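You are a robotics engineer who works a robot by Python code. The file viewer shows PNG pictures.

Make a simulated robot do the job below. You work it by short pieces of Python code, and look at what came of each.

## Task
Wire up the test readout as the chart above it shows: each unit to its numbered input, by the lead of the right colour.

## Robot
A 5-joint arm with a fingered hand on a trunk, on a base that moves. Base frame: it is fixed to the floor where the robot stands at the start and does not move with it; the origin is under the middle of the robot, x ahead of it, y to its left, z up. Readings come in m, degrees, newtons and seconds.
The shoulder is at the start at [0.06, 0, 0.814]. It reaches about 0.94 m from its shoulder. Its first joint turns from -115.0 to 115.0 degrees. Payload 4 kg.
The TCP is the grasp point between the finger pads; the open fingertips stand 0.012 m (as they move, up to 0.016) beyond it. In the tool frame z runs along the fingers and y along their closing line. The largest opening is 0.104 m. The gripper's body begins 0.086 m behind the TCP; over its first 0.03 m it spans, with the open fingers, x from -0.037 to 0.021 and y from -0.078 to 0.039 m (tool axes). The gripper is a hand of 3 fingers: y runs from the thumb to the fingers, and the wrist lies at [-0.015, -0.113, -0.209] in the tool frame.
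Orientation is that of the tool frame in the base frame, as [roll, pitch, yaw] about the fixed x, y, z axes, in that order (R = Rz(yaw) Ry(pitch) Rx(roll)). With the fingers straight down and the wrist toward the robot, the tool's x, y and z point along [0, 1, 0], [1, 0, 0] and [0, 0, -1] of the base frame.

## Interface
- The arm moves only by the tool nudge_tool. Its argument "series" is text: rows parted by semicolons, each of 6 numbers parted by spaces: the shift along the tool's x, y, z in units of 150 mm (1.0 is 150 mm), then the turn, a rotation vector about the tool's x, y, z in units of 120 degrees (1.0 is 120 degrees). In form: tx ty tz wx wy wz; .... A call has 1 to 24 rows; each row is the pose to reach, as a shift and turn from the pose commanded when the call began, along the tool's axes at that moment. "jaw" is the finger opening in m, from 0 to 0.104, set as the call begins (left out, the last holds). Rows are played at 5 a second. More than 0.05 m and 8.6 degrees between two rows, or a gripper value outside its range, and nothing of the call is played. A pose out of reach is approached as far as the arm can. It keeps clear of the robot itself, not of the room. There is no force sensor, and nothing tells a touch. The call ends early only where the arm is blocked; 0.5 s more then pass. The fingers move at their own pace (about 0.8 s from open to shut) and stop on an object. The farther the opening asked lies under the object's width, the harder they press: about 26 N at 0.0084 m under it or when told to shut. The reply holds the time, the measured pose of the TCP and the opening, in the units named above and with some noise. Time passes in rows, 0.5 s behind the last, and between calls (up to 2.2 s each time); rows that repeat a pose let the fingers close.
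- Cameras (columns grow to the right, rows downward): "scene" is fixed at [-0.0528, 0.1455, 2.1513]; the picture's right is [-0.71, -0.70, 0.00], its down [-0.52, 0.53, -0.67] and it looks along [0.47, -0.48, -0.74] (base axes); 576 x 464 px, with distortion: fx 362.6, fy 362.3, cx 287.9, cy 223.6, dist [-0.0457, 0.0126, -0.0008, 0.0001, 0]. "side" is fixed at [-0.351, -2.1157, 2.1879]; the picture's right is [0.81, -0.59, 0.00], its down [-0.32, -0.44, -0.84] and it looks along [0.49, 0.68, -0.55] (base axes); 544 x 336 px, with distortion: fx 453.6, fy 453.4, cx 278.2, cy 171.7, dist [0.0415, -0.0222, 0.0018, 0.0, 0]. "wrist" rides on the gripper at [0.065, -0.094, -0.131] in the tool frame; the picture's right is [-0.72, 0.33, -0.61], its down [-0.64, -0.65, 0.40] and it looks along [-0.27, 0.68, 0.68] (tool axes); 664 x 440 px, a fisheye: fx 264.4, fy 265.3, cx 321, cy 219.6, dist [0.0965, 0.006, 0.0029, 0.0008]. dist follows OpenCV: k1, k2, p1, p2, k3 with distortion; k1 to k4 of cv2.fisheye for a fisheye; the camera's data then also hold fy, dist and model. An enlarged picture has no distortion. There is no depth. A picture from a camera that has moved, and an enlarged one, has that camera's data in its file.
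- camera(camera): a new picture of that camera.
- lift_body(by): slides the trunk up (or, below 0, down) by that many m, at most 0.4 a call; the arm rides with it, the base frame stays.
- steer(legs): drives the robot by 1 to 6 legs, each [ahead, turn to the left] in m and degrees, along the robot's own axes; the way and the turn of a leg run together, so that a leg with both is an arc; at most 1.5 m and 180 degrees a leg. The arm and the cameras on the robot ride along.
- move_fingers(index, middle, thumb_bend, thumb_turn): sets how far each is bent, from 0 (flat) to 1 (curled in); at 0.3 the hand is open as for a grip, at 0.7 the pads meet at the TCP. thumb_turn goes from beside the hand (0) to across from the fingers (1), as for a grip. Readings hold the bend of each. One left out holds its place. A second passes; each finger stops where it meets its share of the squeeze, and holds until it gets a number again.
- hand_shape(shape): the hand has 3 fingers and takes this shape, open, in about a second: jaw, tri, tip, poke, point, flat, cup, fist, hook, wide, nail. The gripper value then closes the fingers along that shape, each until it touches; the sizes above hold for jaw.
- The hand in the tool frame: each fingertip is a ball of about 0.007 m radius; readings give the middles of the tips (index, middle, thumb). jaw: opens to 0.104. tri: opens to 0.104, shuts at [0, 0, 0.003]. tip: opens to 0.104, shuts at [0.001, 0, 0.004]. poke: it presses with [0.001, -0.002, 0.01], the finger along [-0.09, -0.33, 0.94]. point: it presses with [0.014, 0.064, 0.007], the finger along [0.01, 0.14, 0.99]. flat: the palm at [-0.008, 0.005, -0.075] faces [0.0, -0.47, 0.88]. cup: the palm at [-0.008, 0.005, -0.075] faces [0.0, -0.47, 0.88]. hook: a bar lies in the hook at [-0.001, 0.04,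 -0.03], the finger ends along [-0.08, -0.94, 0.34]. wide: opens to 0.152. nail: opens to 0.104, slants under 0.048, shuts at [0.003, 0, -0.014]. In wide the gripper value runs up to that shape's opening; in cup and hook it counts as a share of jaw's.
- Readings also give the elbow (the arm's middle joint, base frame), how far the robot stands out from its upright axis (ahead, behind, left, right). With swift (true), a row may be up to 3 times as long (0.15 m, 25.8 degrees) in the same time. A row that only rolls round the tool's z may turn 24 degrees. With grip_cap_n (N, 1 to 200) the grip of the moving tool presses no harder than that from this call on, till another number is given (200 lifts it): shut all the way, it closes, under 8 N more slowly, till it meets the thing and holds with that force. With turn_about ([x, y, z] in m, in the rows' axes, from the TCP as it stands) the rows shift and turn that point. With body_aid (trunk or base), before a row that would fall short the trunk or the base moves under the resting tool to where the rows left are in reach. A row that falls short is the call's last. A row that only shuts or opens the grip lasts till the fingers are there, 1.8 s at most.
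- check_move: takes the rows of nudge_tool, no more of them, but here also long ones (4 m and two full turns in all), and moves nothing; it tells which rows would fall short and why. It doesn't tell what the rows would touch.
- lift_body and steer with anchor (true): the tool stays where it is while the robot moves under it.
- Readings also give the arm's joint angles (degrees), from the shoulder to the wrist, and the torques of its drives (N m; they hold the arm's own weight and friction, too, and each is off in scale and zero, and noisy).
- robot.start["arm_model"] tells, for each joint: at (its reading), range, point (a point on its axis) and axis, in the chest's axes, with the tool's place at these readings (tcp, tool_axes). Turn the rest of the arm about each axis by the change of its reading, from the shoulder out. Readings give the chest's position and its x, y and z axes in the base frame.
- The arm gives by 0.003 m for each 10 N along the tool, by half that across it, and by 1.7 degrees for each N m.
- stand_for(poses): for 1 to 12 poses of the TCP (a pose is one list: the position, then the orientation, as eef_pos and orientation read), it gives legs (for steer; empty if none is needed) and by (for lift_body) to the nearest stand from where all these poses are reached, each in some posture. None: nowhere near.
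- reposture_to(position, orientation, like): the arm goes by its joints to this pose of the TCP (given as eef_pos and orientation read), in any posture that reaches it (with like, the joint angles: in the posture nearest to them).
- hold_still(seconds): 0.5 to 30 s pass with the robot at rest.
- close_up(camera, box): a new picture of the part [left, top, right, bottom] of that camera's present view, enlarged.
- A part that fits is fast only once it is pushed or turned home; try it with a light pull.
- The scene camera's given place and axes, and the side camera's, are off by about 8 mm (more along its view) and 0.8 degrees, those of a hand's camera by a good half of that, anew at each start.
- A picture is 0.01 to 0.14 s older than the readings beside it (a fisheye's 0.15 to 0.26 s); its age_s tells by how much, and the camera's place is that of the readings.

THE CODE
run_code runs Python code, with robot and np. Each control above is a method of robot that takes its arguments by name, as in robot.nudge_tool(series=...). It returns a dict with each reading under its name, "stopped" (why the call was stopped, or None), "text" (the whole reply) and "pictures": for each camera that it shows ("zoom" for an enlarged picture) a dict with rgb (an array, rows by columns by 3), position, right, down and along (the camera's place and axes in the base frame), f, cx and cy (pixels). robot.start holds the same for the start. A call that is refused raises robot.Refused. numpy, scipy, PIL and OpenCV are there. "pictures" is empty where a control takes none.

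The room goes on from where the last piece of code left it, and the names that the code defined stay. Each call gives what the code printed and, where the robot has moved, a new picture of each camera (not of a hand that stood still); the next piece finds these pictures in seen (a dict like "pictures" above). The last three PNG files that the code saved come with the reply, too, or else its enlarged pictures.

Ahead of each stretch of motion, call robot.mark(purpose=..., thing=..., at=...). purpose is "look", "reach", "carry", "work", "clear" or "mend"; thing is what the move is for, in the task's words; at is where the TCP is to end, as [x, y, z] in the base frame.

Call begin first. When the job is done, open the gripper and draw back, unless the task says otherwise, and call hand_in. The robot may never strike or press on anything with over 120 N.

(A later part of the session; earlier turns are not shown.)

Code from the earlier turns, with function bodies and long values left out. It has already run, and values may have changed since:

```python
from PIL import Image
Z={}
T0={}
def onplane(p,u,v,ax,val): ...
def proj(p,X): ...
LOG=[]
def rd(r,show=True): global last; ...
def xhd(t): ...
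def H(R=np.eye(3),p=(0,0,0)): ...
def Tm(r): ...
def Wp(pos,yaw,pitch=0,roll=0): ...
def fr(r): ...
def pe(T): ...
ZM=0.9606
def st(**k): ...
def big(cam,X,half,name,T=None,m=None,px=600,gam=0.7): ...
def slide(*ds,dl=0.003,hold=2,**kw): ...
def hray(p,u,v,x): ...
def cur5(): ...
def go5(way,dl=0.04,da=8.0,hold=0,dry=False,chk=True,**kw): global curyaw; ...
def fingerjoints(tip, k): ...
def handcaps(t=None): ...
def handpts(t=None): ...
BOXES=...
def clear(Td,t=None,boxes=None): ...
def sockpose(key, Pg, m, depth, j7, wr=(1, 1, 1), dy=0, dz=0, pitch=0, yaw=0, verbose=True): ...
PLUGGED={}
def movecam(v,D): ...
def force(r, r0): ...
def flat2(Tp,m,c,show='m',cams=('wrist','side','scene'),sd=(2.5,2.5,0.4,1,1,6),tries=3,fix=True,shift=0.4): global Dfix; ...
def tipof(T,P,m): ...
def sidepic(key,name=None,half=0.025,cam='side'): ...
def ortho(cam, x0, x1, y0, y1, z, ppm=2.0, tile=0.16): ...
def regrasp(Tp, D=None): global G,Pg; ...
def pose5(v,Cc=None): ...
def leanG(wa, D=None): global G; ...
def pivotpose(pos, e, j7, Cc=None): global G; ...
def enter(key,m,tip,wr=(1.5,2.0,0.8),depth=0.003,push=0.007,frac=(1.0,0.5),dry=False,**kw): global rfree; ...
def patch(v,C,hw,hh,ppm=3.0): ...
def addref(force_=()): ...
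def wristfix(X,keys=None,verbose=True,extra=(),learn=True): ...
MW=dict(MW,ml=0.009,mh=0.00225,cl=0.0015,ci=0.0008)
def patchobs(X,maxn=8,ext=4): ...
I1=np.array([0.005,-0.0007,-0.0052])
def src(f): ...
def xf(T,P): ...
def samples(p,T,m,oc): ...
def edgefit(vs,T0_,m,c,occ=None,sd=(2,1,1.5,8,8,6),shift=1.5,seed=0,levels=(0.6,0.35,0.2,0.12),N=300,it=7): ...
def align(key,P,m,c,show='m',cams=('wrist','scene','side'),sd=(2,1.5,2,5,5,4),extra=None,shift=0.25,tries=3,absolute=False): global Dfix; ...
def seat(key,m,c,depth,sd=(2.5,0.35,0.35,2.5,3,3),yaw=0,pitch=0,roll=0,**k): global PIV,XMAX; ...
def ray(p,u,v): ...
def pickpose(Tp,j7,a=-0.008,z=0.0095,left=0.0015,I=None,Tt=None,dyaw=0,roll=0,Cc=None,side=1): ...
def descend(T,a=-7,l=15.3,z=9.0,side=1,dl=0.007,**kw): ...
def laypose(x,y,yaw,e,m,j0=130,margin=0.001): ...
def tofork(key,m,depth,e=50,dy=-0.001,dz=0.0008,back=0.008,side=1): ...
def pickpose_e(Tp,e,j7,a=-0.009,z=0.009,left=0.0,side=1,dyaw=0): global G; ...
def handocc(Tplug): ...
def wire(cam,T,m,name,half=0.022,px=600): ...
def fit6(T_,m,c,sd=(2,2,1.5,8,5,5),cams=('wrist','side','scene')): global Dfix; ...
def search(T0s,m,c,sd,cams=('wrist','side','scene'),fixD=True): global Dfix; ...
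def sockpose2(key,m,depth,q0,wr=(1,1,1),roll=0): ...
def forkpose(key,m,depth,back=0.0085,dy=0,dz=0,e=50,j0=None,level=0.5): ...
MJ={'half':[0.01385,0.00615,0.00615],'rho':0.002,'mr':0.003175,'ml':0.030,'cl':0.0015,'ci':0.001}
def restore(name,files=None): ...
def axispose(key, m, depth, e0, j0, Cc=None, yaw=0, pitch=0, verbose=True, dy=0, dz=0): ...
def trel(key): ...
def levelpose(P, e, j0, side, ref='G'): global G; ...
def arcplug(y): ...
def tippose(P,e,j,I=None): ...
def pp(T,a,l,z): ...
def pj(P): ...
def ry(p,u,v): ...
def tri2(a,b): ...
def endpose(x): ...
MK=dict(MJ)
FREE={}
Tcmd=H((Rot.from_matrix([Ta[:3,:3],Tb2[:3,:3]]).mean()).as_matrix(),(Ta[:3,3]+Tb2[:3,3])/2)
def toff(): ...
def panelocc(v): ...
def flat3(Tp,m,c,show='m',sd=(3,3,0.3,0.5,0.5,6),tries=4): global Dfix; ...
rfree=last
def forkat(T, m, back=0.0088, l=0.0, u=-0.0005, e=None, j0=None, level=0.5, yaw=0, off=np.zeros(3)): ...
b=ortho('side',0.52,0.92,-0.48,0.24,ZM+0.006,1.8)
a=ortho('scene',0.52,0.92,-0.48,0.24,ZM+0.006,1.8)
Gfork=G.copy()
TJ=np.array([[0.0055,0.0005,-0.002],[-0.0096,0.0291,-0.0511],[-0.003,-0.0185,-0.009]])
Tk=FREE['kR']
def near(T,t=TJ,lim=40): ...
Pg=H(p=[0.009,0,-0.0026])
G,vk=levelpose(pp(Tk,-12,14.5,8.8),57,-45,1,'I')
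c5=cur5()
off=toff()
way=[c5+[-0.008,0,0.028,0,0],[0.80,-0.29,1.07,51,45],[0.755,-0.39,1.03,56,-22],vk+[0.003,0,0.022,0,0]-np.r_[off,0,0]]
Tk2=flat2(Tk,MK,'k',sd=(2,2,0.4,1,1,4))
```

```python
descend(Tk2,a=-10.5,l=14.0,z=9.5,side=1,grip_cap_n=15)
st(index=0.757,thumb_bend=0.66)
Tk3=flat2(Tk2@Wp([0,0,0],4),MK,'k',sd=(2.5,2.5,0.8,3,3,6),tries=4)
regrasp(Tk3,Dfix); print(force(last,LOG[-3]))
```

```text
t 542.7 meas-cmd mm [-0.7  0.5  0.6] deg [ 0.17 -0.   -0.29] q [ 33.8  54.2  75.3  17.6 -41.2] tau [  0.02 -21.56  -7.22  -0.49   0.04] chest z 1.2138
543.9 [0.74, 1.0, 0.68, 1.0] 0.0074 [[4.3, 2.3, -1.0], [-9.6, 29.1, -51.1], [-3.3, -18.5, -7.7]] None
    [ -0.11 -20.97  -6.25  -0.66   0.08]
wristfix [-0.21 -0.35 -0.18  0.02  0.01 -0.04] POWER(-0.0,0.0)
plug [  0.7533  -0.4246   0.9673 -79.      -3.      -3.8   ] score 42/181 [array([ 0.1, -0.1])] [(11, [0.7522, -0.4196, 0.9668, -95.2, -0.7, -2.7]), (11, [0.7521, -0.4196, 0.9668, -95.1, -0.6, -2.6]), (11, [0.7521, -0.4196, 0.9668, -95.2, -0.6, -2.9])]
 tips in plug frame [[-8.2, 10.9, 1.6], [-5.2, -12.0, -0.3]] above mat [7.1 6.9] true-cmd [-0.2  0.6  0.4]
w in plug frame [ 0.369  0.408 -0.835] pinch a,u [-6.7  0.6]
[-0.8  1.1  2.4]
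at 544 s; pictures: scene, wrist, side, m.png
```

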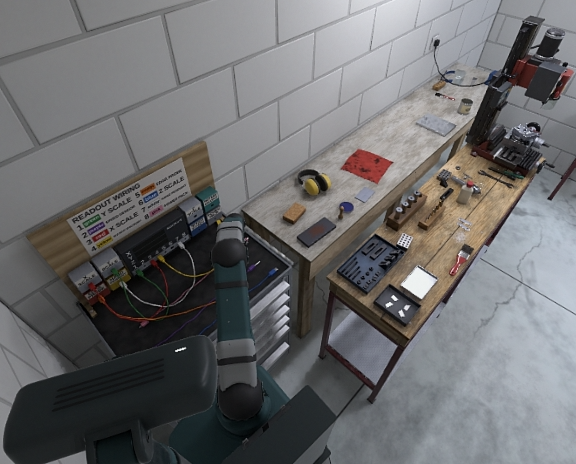

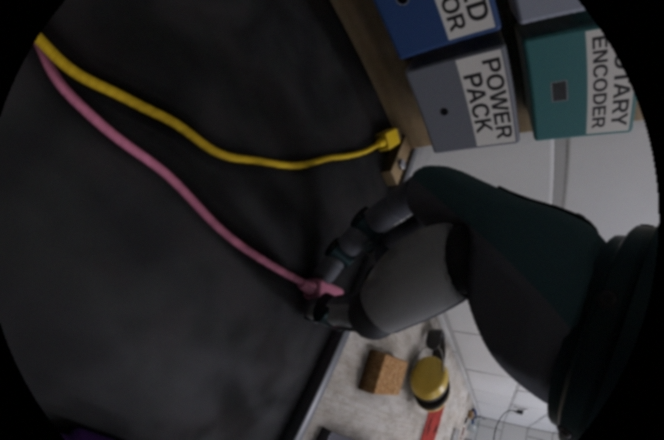

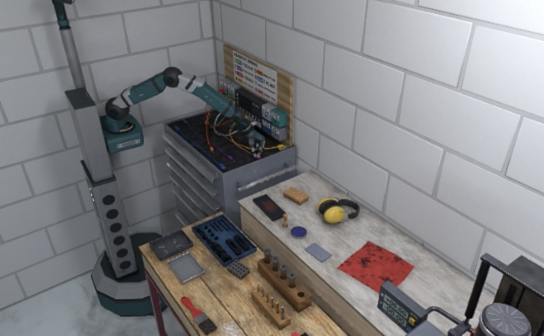

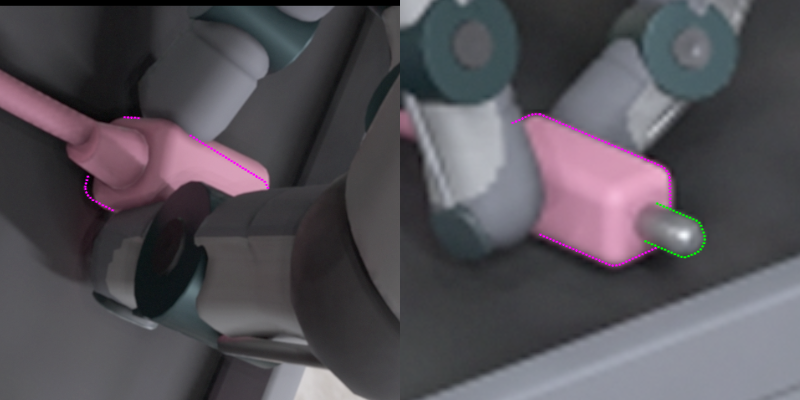

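```python
c5=cur5(); rfree=last
way=[c5+[-0.005,-0.005,0.03,0,0],[0.66,-0.465,1.035,57,-41],[0.53,-0.50,1.05,57,-41]]
Td=go5(way,dry=True)
robot.mark(purpose='carry',thing='pink lead, drawn out from under the other leads',at=[float(x) for x in Td[-1][:3,3]])
go5(way,dl=0.02,chk=False,hold=1); fr(last)
b=ortho('side',0.45,0.92,-0.55,0.24,ZM+0.006,1.6); a=ortho('scene',0.45,0.92,-0.55,0.24,ZM+0.006,1.6)
Image.fromarray(np.vstack([a,b])).save('a.png')
```

```text
ok True worst mm 0.0 qmin [ 34.  34.  75.  16. -42.] qmax [ 54.  54.  97.  21. -41.] end [  0.53  -0.5    1.05 -99.    -3.1   -3.7 ]
clear mm {'panel': (np.float64(73.6), 'palm', 0), 'board': (np.float64(119.6), 'palm', 0), 'mat': (np.float64(-1.5), 'thumbtip', 0), 'footR': (np.float64(70.9), 'idx1', 0), 'rimR': (np.float64(23.4), 'thumbtip', 3), 'plug4': (np.float64(227.9), 'cam', 0), 'plug7': (np.float64(162.8), 'palm', 0)}
clear mm {'panel': (np.float64(73.6), 'palm', 0), 'board': (np.float64(119.6), 'palm', 0), 'mat': (np.float64(-1.5), 'thumbtip', 0), 'footR': (np.float64(70.9), 'idx1', 0), 'rimR': (np.float64(23.4), 'thumbtip', 3), 'plug4': (np.float64(227.9), 'cam', 0), 'plug7': (np.float64(162.8), 'palm', 0)}
t 547.5 meas-cmd mm [-0.3 -0.5  0.6] deg [ 0.3   0.1  -0.17] q [ 53.6  34.4  96.9  16.  -40.8] tau [  0.02 -17.58  -7.14  -0.5    0.01] chest z 1.2138
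547.5 [0.73, 1.0, 0.68, 1.0] 0.0072 [[2.9, 2.2, -0.6], [-9.6, 29.1, -51.1], [-3.3, -18.5, -7.7]] None
at 547 s; pictures: scene, wrist, side, a.png
```

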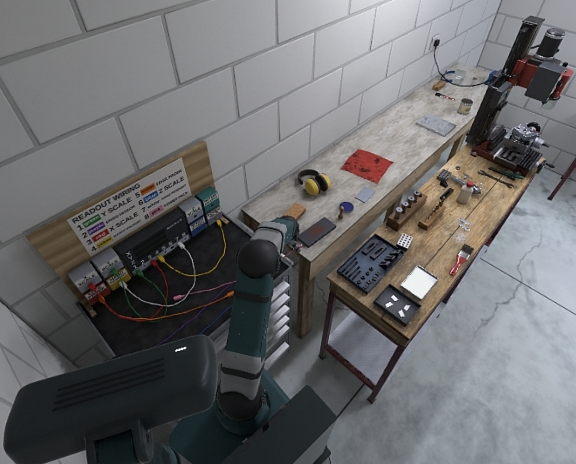

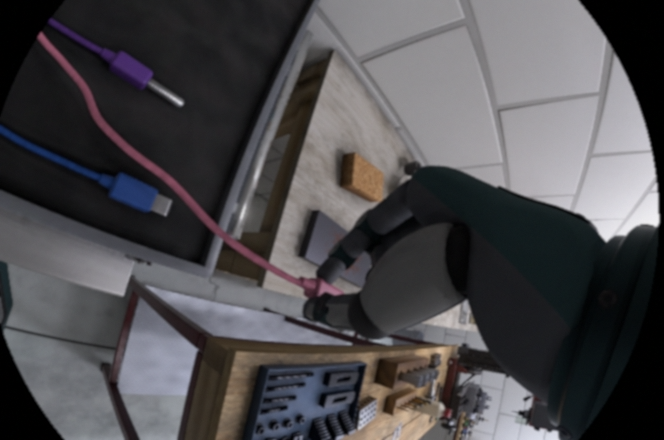

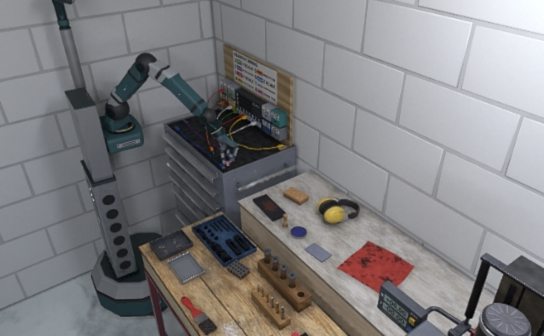

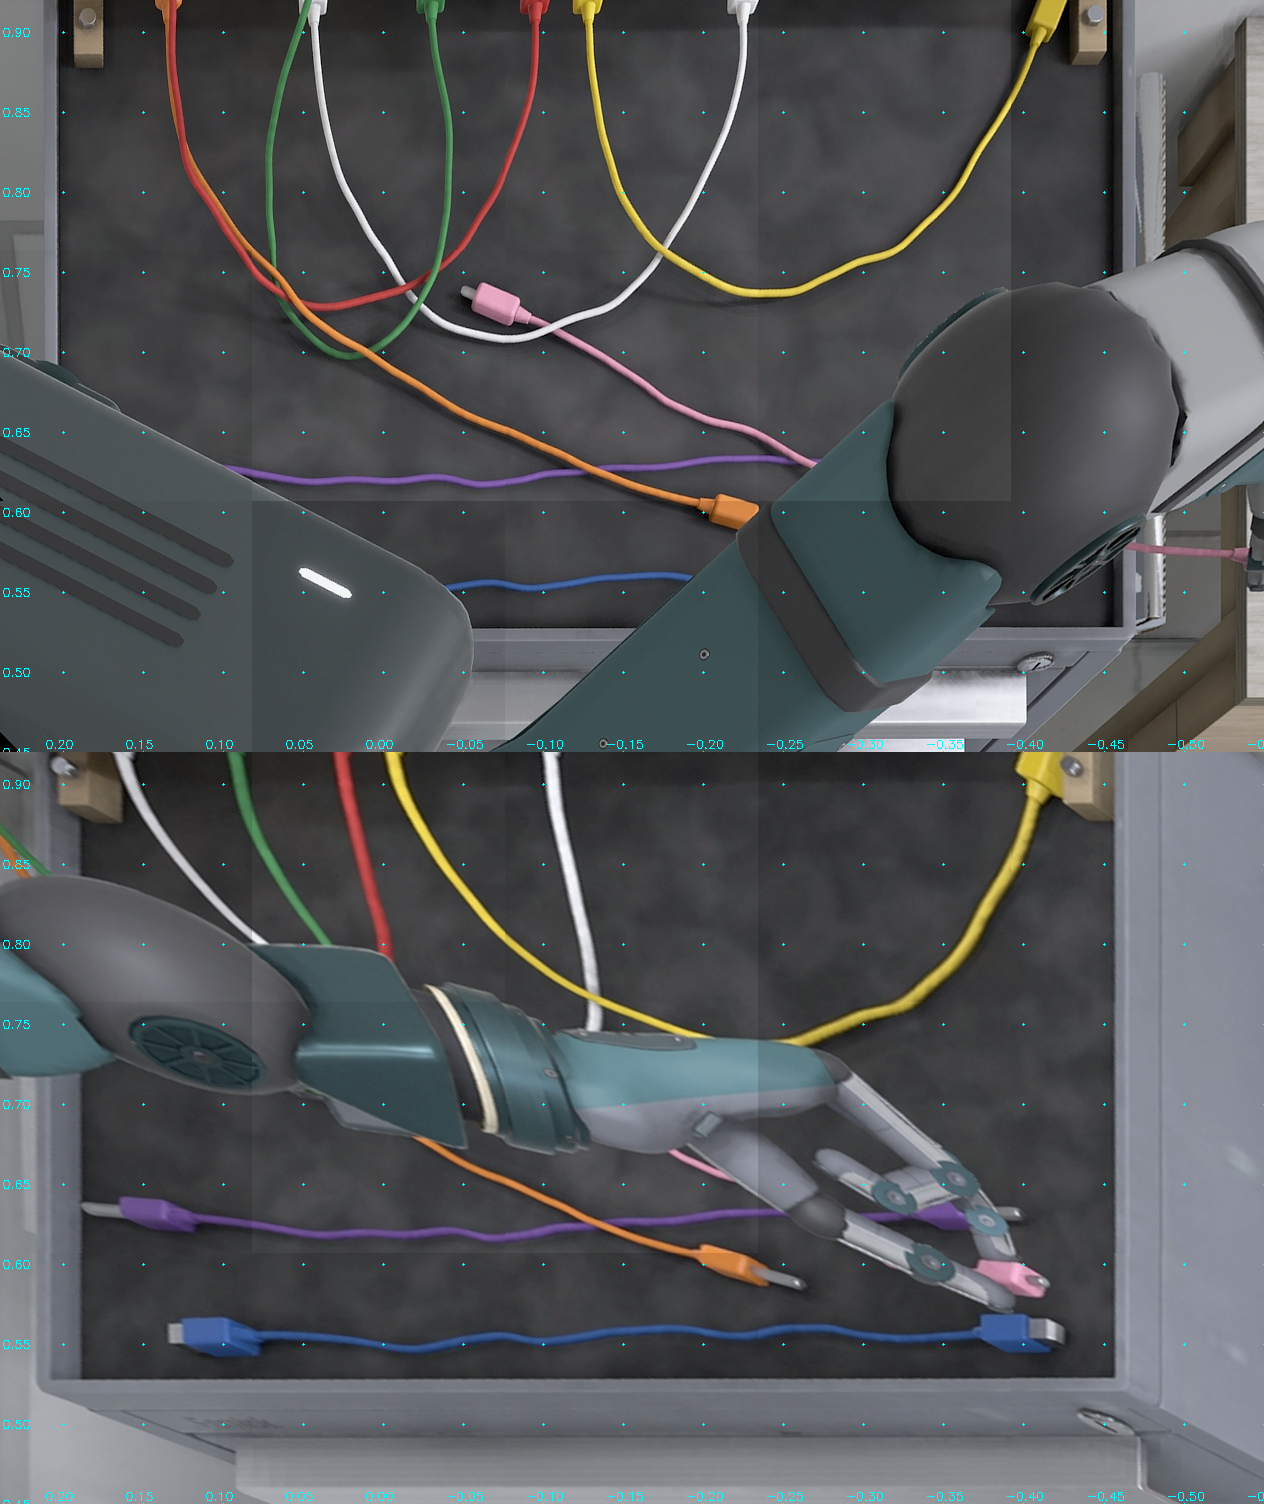

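```python
Tg=Tm(last)@G@Pg
Tk4=flat2(Tg,MK,'k',sd=(2,2,2,4,4,5),tries=3,cams=('wrist','side'),fix=False); regrasp(Tk4)
vv,T=axispose('POWER',MK,-0.010,62,-118)
way=[[0.485,-0.605,1.07,57,-41],[0.58,-0.58,1.19,56,-55],[0.69,-0.52,1.20,56,-80],[0.78,-0.44,1.11,60,-105],vv+[-0.012,0,0.004,0,0],vv]
Td=go5(way,dry=True)
```

```text
plug [  0.5279  -0.5081   1.049  -99.3     -5.2     -4.8   ] score 64/165 [array([0. , 0.1])] []
 tips in plug frame [[-7.6, 11.0, 3.5], [-6.1, -11.6, 1.2]] above mat [90.3 90. ] true-cmd [-0.3 -0.5  0.6]
w in plug frame [ 0.333  0.424 -0.843] pinch a,u [-6.9  2.4]
[   0.852    -0.3882    1.0322   67.429  -116.3136] q [  25.1   59.7   54.2   43.6 -116.3] plug [  0.    0.  -38.4] err 0.0 {'panel': (19.9, 'mid1')}
ok True worst mm 0.0 qmin [  25.   34.   54.   16. -116.] qmax [ 61.  60.  97.  44. -41.] end [  0.852   -0.3882   1.0322   0.       0.     -38.4   ]
clear mm {'panel': (np.float64(19.9), 'mid1', 149), 'board': (np.float64(65.9), 'mid1', 149), 'mat': (np.float64(54.0), 'idx2', 149), 'footR': (np.float64(54.9), 'thumbtip', 149), 'rimR': (np.float64(71.8), 'thumbtip', 0), 'plug4': (np.float64(164.0), 'palm', 149), 'plug7': (np.float64(74.6), 'palm', 149)}
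at 547 s; pictures: m.png
```

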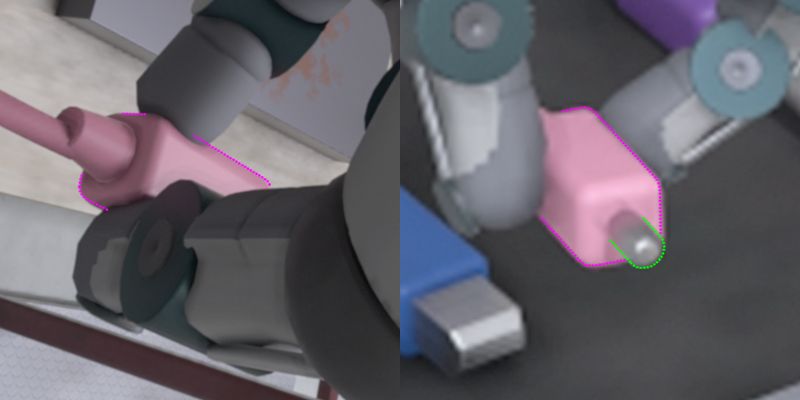

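```python
go5([[0.487,-0.60,1.065,57,-41]],dl=0.018,hold=0); fr(last)
b=ortho('side',0.5,0.85,-0.48,0.1,ZM+0.006,1.6); a=ortho('scene',0.5,0.85,-0.48,0.1,ZM+0.006,1.6)
Image.fromarray(np.vstack([a,b])).save('a.png')
```

```text
clear mm {'panel': (np.float64(294.3), 'palm', 0), 'board': (np.float64(336.2), 'palm', 0), 'mat': (np.float64(81.3), 'thumbtip', 0), 'footR': (np.float64(302.4), 'idx1', 0), 'rimR': (np.float64(71.8), 'thumbtip', 0), 'plug4': (np.float64(421.8), 'cam', 0), 'plug7': (np.float64(375.3), 'palm', 0)}
t 549.5 meas-cmd mm [-1.4  0.2  1.2] deg [ 0.2  -0.1  -0.09] q [ 61.2  43.5  77.7  25.8 -40.9] tau [ -0.03 -20.18  -7.5   -0.49   0.11] chest z 1.2138
549.5 [0.73, 1.0, 0.68, 1.0] 0.0072 [[2.9, 2.2, -0.6], [-9.6, 29.1, -51.1], [-3.3, -18.5, -7.7]] None
at 550 s; pictures: scene, wrist, side, a.png
```

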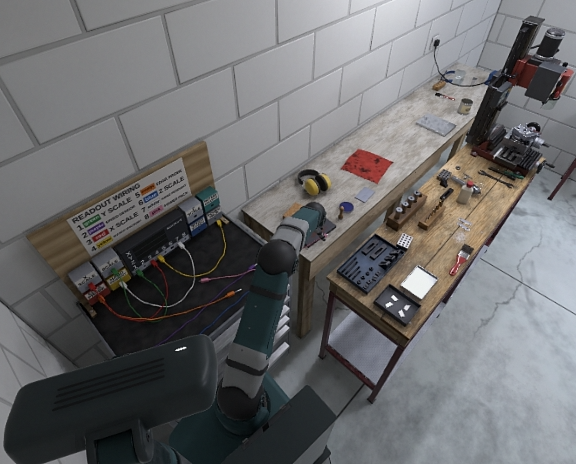

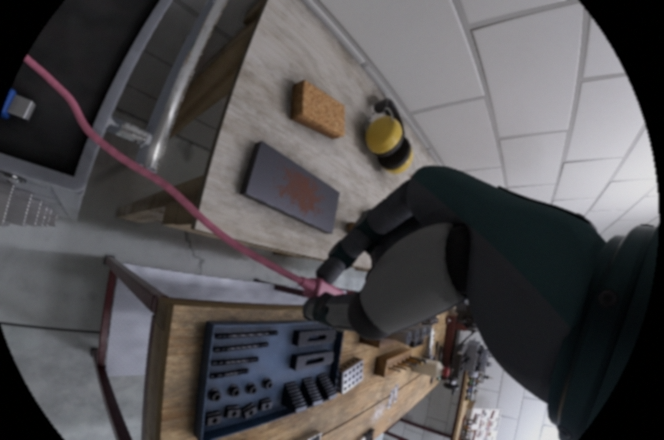

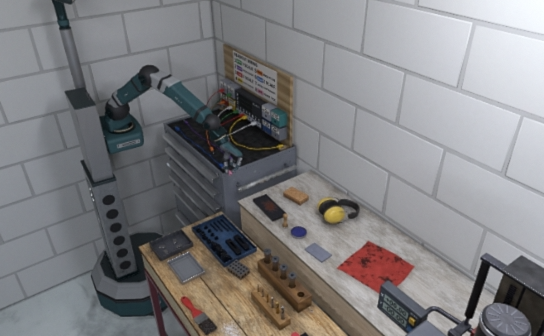

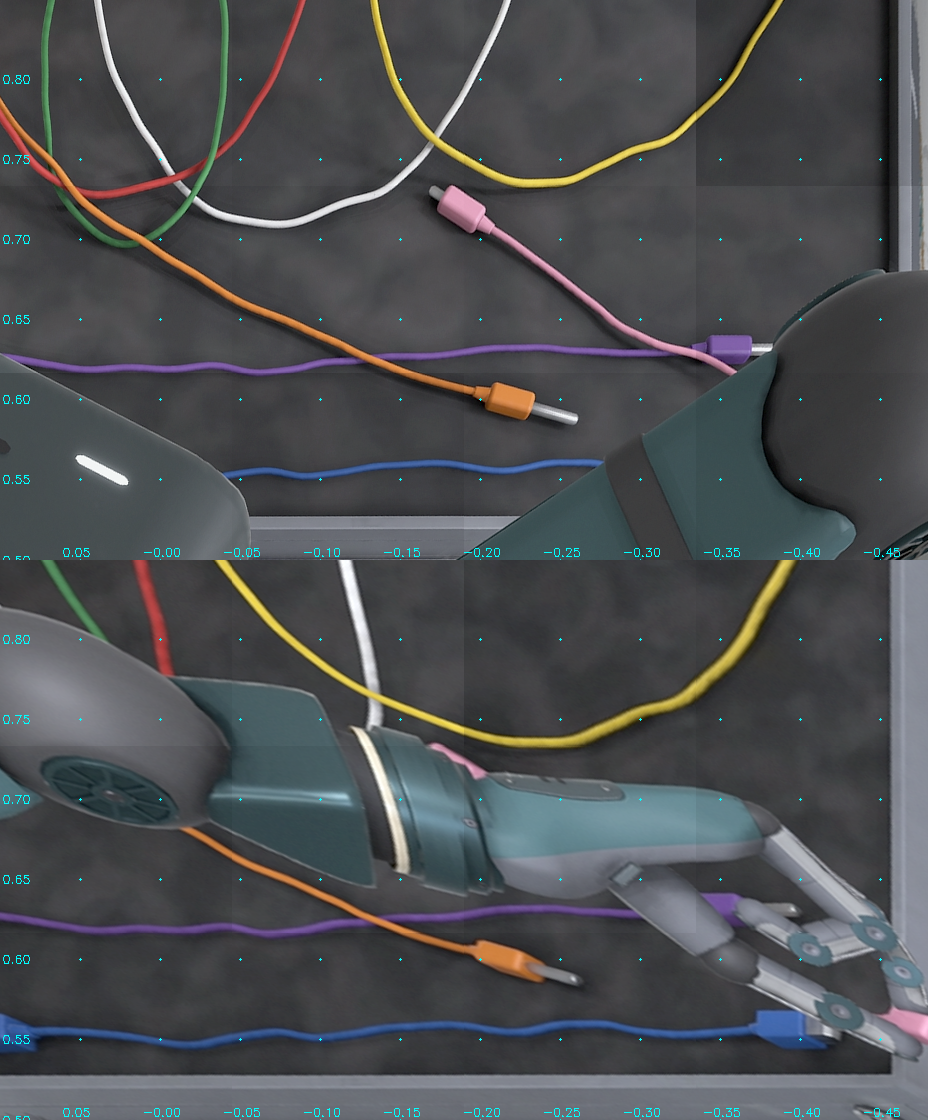

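```python
way=[[0.50,-0.585,1.16,55,-41],[0.56,-0.46,1.33,48,-45],[0.63,-0.29,1.44,42,-50],[0.668,-0.17,1.455,40,-62]]
Td=go5(way,dry=True); print(pe(Td[-1]@G@Pg))
robot.mark(purpose='carry',thing='pink lead, its free end laid clear of the other leads',at=[float(x) for x in Td[-1][:3,3]])
go5(way,dl=0.03,hold=3); fr(last)
q=big('side',np.array([0.67,-0.14,1.03]),0.12,'z1',px=600); q=big('scene',np.array([0.67,-0.14,1.01]),0.12,'z2',px=600)
```

```text
ok True worst mm 0.0 qmin [ 15. -11.  77.  26. -62.] qmax [ 61.  44.  94.  47. -41.] end [  0.668  -0.17    1.455 -43.8   -27.     -7.6  ]
clear mm {'panel': (np.float64(337.7), 'idx1', 44), 'board': (np.float64(257.7), 'idx1', 99), 'mat': (np.float64(136.7), 'thumbtip', 0), 'footR': (np.float64(372.6), 'palm', 0), 'rimR': (np.float64(150.5), 'thumbtip', 0), 'plug4': (np.float64(446.8), 'idx2', 99), 'plug7': (np.float64(448.1), 'idxtip', 99)}
[  0.673   -0.1752   1.456  -43.8    -27.      -7.6   ]
clear mm {'panel': (np.float64(337.7), 'idx1', 44), 'board': (np.float64(257.7), 'idx1', 99), 'mat': (np.float64(136.7), 'thumbtip', 0), 'footR': (np.float64(372.6), 'palm', 0), 'rimR': (np.float64(150.5), 'thumbtip', 0), 'plug4': (np.float64(446.8), 'idx2', 99), 'plug7': (np.float64(448.1), 'idxtip', 99)}
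t 555.7 meas-cmd mm [-0.3  2.2  1.8] deg [ 0.25 -0.33 -0.23] q [ 15.1 -10.8  94.6  45.9 -61.5] tau [-0.3  -5.87 -8.3  -0.78  0.1 ] chest z 1.2138
555.7 [0.73, 1.0, 0.68, 1.0] 0.0072 [[2.9, 2.2, -0.6], [-9.6, 29.1, -51.1], [-3.3, -18.5, -7.7]] None
at 556 s; pictures: scene, wrist, side, z1.png, z2.png
```

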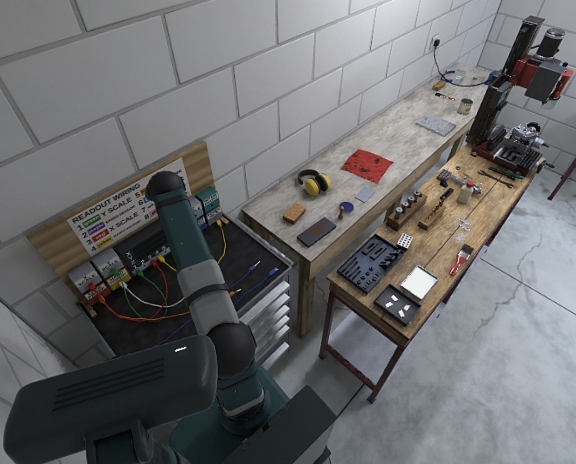

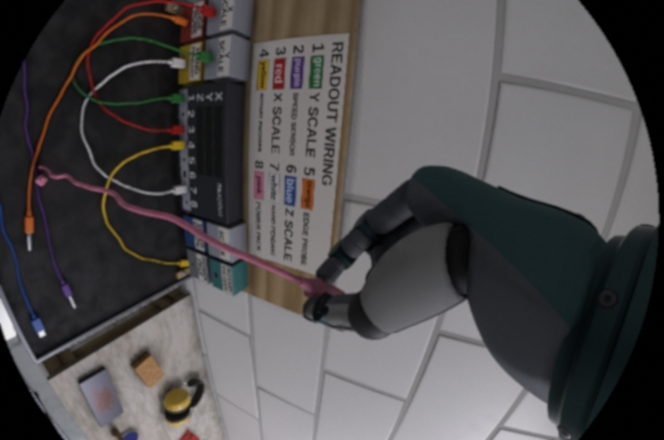

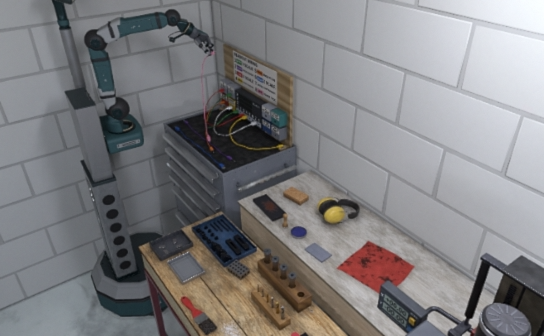

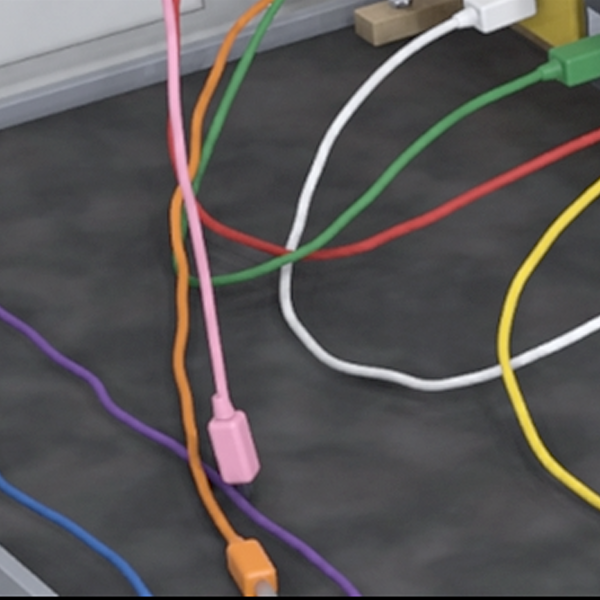

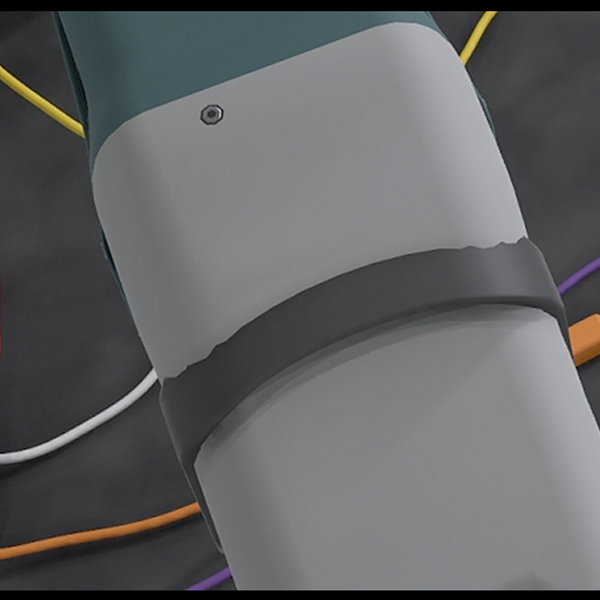

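```python
qs=Z['z1']; qw=big('wrist',np.array([0.635,-0.17,0.99]),0.06,'z2',px=600)
for z in (0.9606,0.97,0.98,0.99,1.0): print(z,np.round(onplane(qs,235,455,2,z+0.024),3),np.round(onplane(qs,243,500,2,z),3),np.round(proj(qw,onplane(qs,235,455,2,z+0.024))[0]))
print(xf(Tm(last)@G@Pg,[-0.025,0,0]))
```

```text
0.9606 [ 0.624 -0.162  0.985] [ 0.628 -0.158  0.961] [179. 265.]
0.97 [ 0.616 -0.178  0.994] [ 0.62  -0.173  0.97 ] [160. 357.]
0.98 [ 0.608 -0.194  1.004] [ 0.612 -0.189  0.98 ] [138. 458.]
0.99 [ 0.6   -0.21   1.014] [ 0.604 -0.205  0.99 ] [115. 564.]
1.0 [ 0.592 -0.226  1.024] [ 0.596 -0.221  1.   ] [ 92. 674.]
[[ 0.6567 -0.1574  1.4464]]
at 557 s; pictures: z2.png
```

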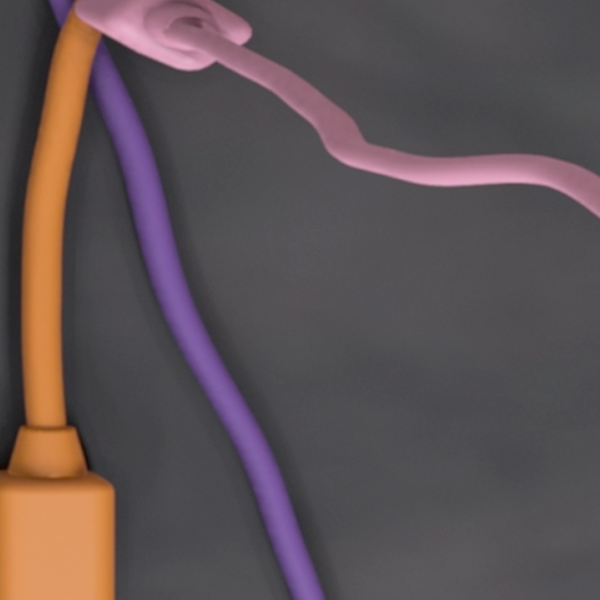

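```python
qs=big('side',np.array([0.635,-0.13,0.99]),0.08,'z1',px=600); qw=big('wrist',np.array([0.635,-0.13,0.99]),0.08,'z2',px=600)
```

```text
at 557 s; pictures: z1.png, z2.png
```

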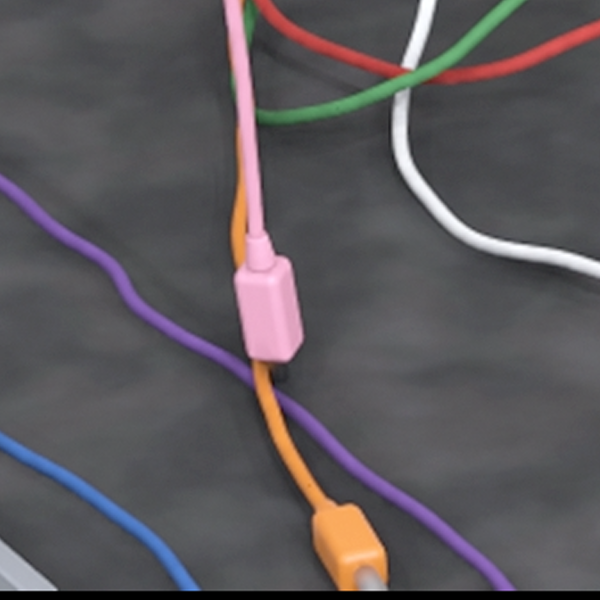

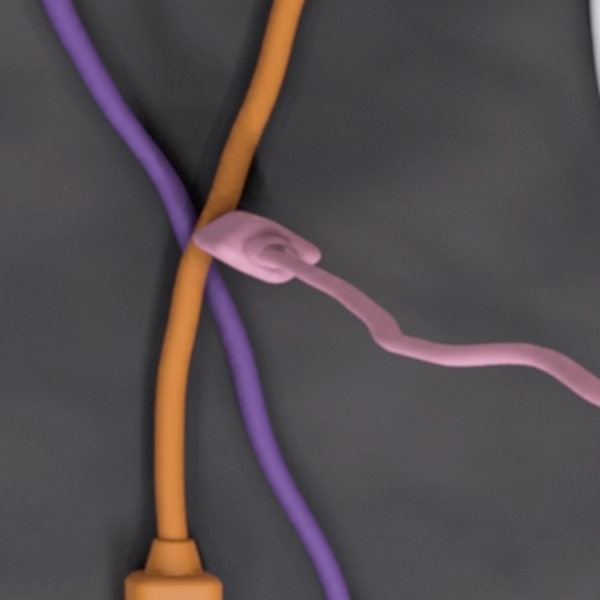

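```python
go5([[0.685,-0.145,1.466,40,-62],[0.706,-0.115,1.462,40,-62]],dl=0.012,hold=2)
vv,T=axispose('POWER',MK,-0.010,62,-118)
way=[[0.704,-0.145,1.435,40,-63],[0.70,-0.215,1.38,42,-66],[0.695,-0.305,1.285,47,-78],[0.735,-0.385,1.195,54,-95],[0.805,-0.405,1.10,62,-110],vv+[-0.012,0,0.004,0,0],vv]
Td=go5(way,dry=True)
robot.mark(purpose='carry',thing='pink lead plug to POWER PACK',at=[float(x) for x in T[:3,3]])
go5(way,dl=0.028,hold=2); fr(last)
Tp,tip,Pg=align('POWER',Pg,MK,'k',tries=4)
b=ortho('side',0.5,0.9,-0.48,0.1,ZM+0.006,1.6); a=ortho('scene',0.5,0.9,-0.48,0.1,ZM+0.006,1.6)
Image.fromarray(np.vstack([a,b])).save('a.png')
```

```text
clear mm {'panel': (np.float64(341.1), 'idx2', 49), 'board': (np.float64(230.9), 'idx1', 49), 'mat': (np.float64(486.8), 'idxtip', 0), 'footR': (np.float64(563.8), 'thumbtip', 0), 'rimR': (np.float64(545.0), 'thumbtip', 0), 'plug4': (np.float64(440.2), 'idxtip', 49), 'plug7': (np.float64(448.1), 'idxtip', 0)}
t 559.2 meas-cmd mm [-2.2 -0.6  0.7] deg [-0.17 -0.01  0.15] q [  7.8  -7.7  90.5  47.2 -62.2] tau [-0.76 -7.8  -8.05 -0.81  0.13] chest z 1.2138
[   0.852    -0.3882    1.0322   67.4199 -116.3223] q [  25.1   59.7   54.2   43.6 -116.3] plug [  0.    0.  -38.4] err 0.0 {'panel': (19.9, 'mid1')}
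ok True worst mm 0.0 qmin [   8.   -8.   54.   28. -116.] qmax [ 30.  60. 101.  47. -62.] end [  0.852   -0.3882   1.0322   0.       0.     -38.4   ]
clear mm {'panel': (np.float64(19.9), 'mid1', 174), 'board': (np.float64(65.9), 'mid1', 174), 'mat': (np.float64(54.0), 'idx2', 174), 'footR': (np.float64(54.9), 'thumbtip', 174), 'rimR': (np.float64(76.1), 'thumbtip', 174), 'plug4': (np.float64(164.0), 'palm', 174), 'plug7': (np.float64(74.6), 'palm', 174)}
clear mm {'panel': (np.float64(19.9), 'mid1', 174), 'board': (np.float64(65.9), 'mid1', 174), 'mat': (np.float64(54.0), 'idx2', 174), 'footR': (np.float64(54.9), 'thumbtip', 174), 'rimR': (np.float64(76.1), 'thumbtip', 174), 'plug4': (np.float64(164.0), 'palm', 174), 'plug7': (np.float64(74.6), 'palm', 174)}
t 566.4 meas-cmd mm [-1.3  1.1  1. ] deg [-0.05 -0.07 -0.09] q [  25.    59.2   55.1   43.2 -116.1] tau [ -0.44 -23.7   -7.43  -0.44   0.04] chest z 1.2138
566.4 [0.73, 1.0, 0.68, 1.0] 0.0072 [[2.9, 2.2, -0.6], [-9.6, 29.1, -51.1], [-3.3, -18.5, -7.7]] None
wristfix [-1.7  -0.68 -1.93  0.16 -0.12  0.05] ROT(-0.1,-0.1) 8(-0.2,0.6) POWER0(0.1,0.5) sr(0.1,-0.2) d8(0.1,-0.2)
tip-socket mm [-11.3   2.7   1. ] ypr [  1.6  -2.  -40.5] score 56/176 in G [ 0.0085  0.0006 -0.0005  0.2    -2.4    -2.1   ] others []
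at 566 s; pictures: scene, wrist, side, m.png, a.png
```

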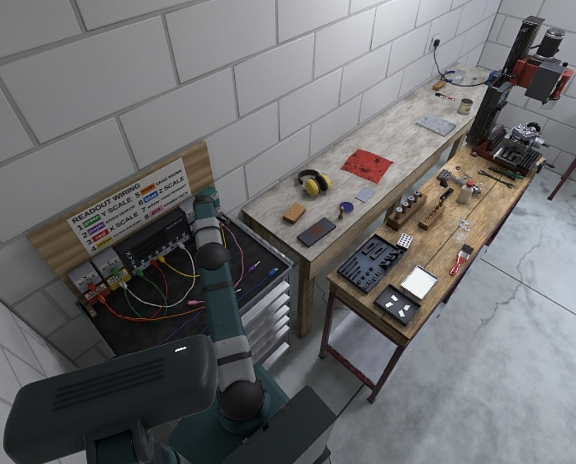

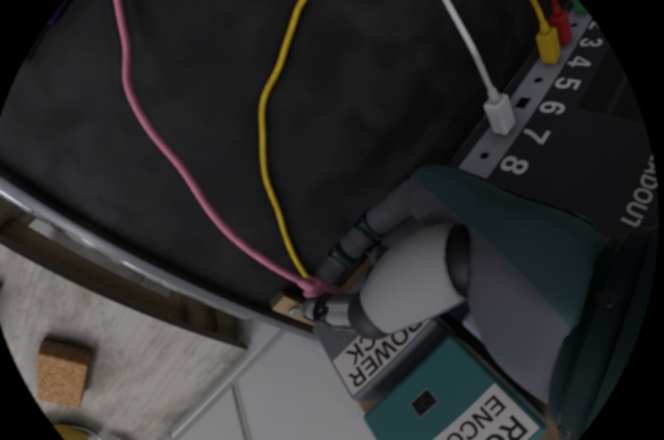

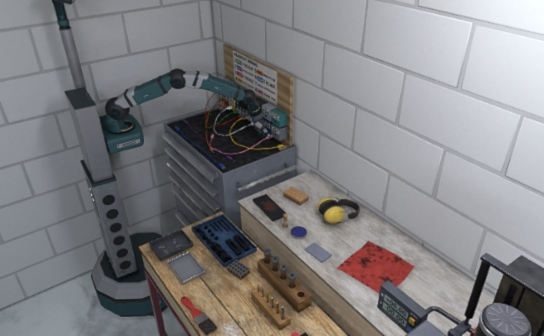

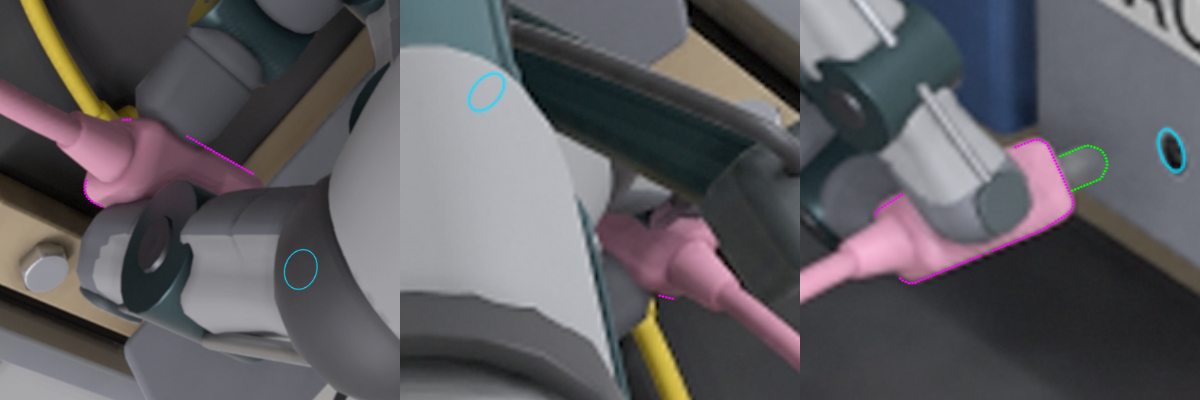

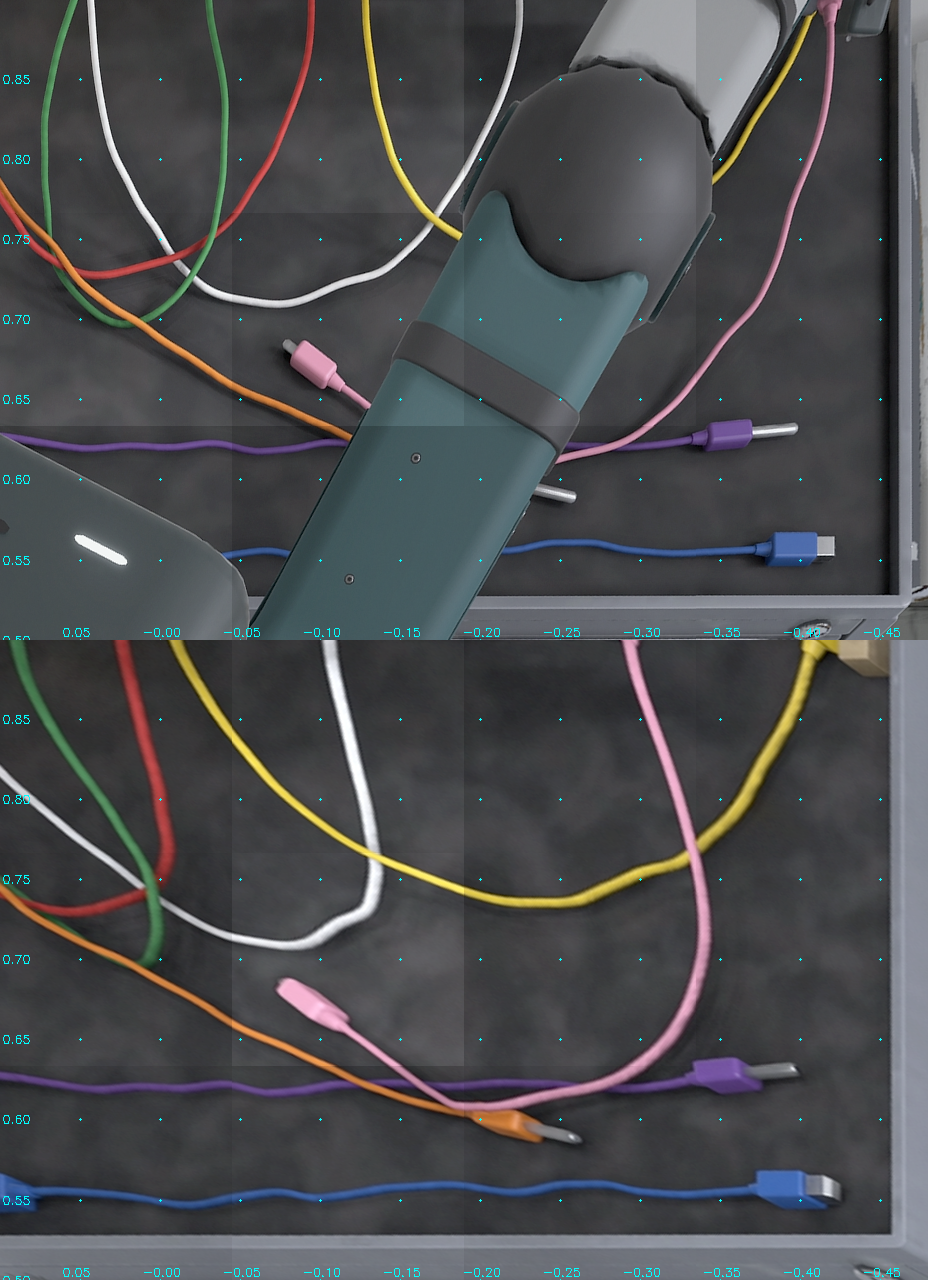

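```python
def approach(key,m,tip,depth=-0.0025,e0=None):
    off=tipof(Tcmd,Pg,m)-T0[key]-tip; c5=cur5()
    v,T=axispose(key,m,depth+off[0],c5[3] if e0 is None else e0,c5[4],dy=off[1],dz=off[2]); print('cmd-true',np.round(off*1000,1))
    go5([v],dl=0.004,da=3,hold=1,chk=False); fr(last)
approach('POWER',MK,tip)
Tp,tip,Pg=align('POWER',Pg,MK,'k',tries=4,cams=('wrist','side'))
```

```text
[   0.8609   -0.39      1.0322   69.9213 -114.3176] q [  24.8   64.5   44.1   51.3 -114.3] plug [  0.   -0.  -38.7] err 0.0 {'panel': (9.7, 'mid1')}
cmd-true [ 3.  -0.4  0.8]
clear mm {'panel': (np.float64(9.7), 'mid1', 24), 'board': (np.float64(55.7), 'mid1', 24), 'mat': (np.float64(54.0), 'idx2', 0), 'footR': (np.float64(51.6), 'thumbtip', 24), 'rimR': (np.float64(74.6), 'thumbtip', 24), 'plug4': (np.float64(164.0), 'palm', 0), 'plug7': (np.float64(74.6), 'palm', 0)}
t 567.5 meas-cmd mm [ 0.2  1.  -0.7] deg [-0.03  0.14  0.06] q [  24.8   64.1   44.9   51.1 -114.2] tau [ -0.32 -24.21  -7.47  -0.39   0.03] chest z 1.2138
567.5 [0.73, 1.0, 0.68, 1.0] 0.0072 [[2.9, 2.2, -0.6], [-9.6, 29.1, -51.1], [-3.3, -18.5, -7.7]] None
wristfix [-2.08 -2.1  -0.22 -0.12 -0.11  0.11] ROT(-0.0,0.3) 8(-0.1,0.5) ROT1(-0.0,-0.5) sr(0.2,-0.2) d8(-0.0,-0.2)
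tip-socket mm [-2.5 -0.5  0.4] ypr [  0.3  -0.2 -38.7] score 52/152 in G [ 0.0074  0.001   0.0003  0.2    -2.7    -2.    ] others []
at 567 s; pictures: scene, wrist, side, m.png
```

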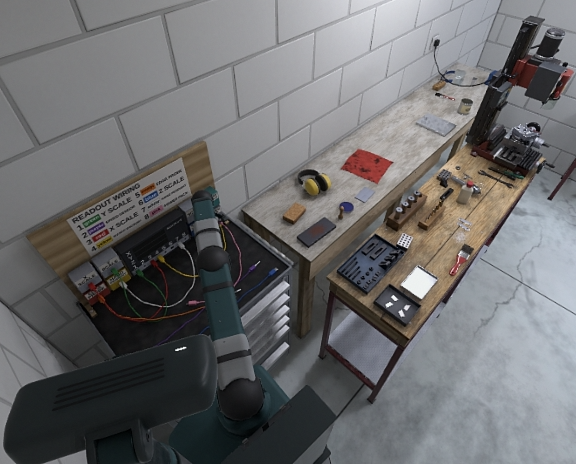

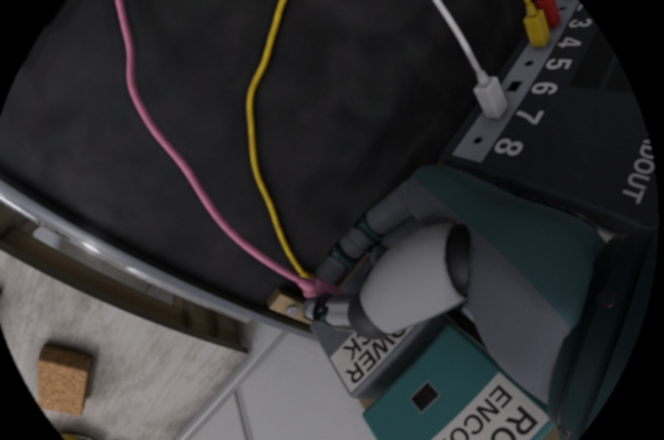

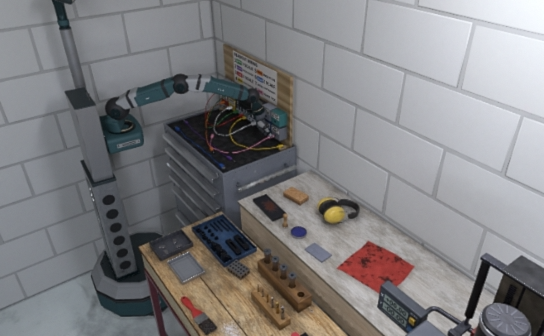

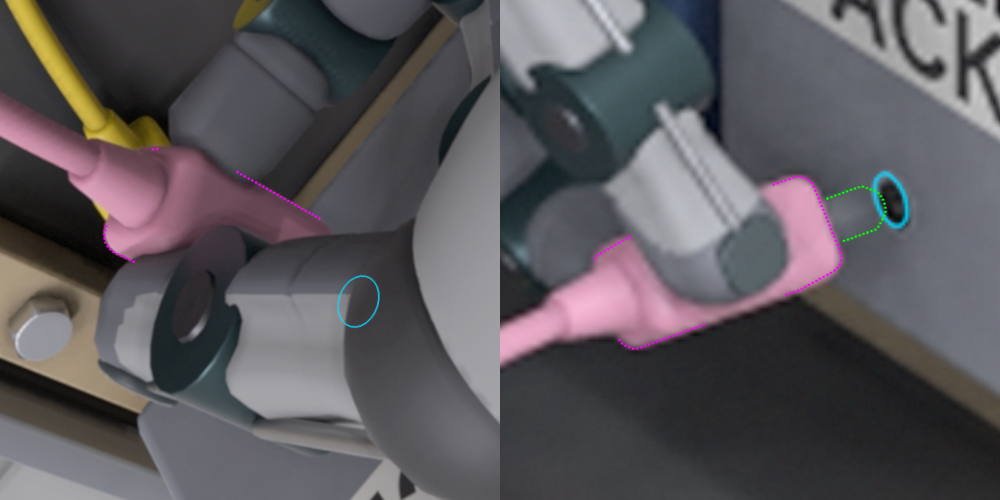

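```python
robot.mark(purpose='work',thing='push pink lead plug into POWER PACK',at=[float(x) for x in Tcmd[:3,3]+[0.009,0,0]])
rfree=last
slide([0.0015,0.0004,-0.0004],[0.007,0,0],dl=0.0022,hold=1); fr(last); print('F',force(last,rfree))
Tp,tip,Pg2=seat('POWER',MK,'k',0.005,roll=-39,cams=('wrist','side'),sd=(2.5,0.6,0.6,2.5,3,3)); trel('POWER')
```

```text
t 568.9 meas-cmd mm [-2.   1.1  0.2] deg [0.15 0.03 0.02] q [  24.5   66.6   40.2   53.3 -113.9] tau [ -1.27 -23.77  -8.46  -0.81  -0.06] chest z 1.2138
568.9 [0.73, 1.0, 0.66, 1.0] 0.0072 [[5.7, 2.4, 0.4], [-9.6, 29.1, -51.1], [0.0, -17.1, -8.7]] None
F [-2.3  0.   0. ]
wristfix [-2.31  0.49 -0.74  0.05 -0.13 -0.01] ROT(-0.1,0.1) 8(-0.1,0.6) POWER0(-0.1,0.1) ROT1(0.1,-0.2) sr(0.2,-0.3) d8(-0.0,-0.1)
tip-socket mm [ 3.7  0.1 -0.5] ypr [  1.2  -2.7 -40.5] score 49/155 in G [ 0.0077 -0.0001 -0.0029 -0.4    -5.2    -4.1   ] others []
 tips in plug frame [[-10.5, 12.1, 4.5], [-5.3, 5.7, 63.9], [-9.9, -10.2, 2.6]] (np.float64(3.1), 'mid1', 0)
tips rel. socket [[-30.6, 11.4, -6.5], [-28.5, 45.2, 43.0], [-30.2, -6.7, 6.5]]
at 569 s; pictures: scene, wrist, side, m.png
```

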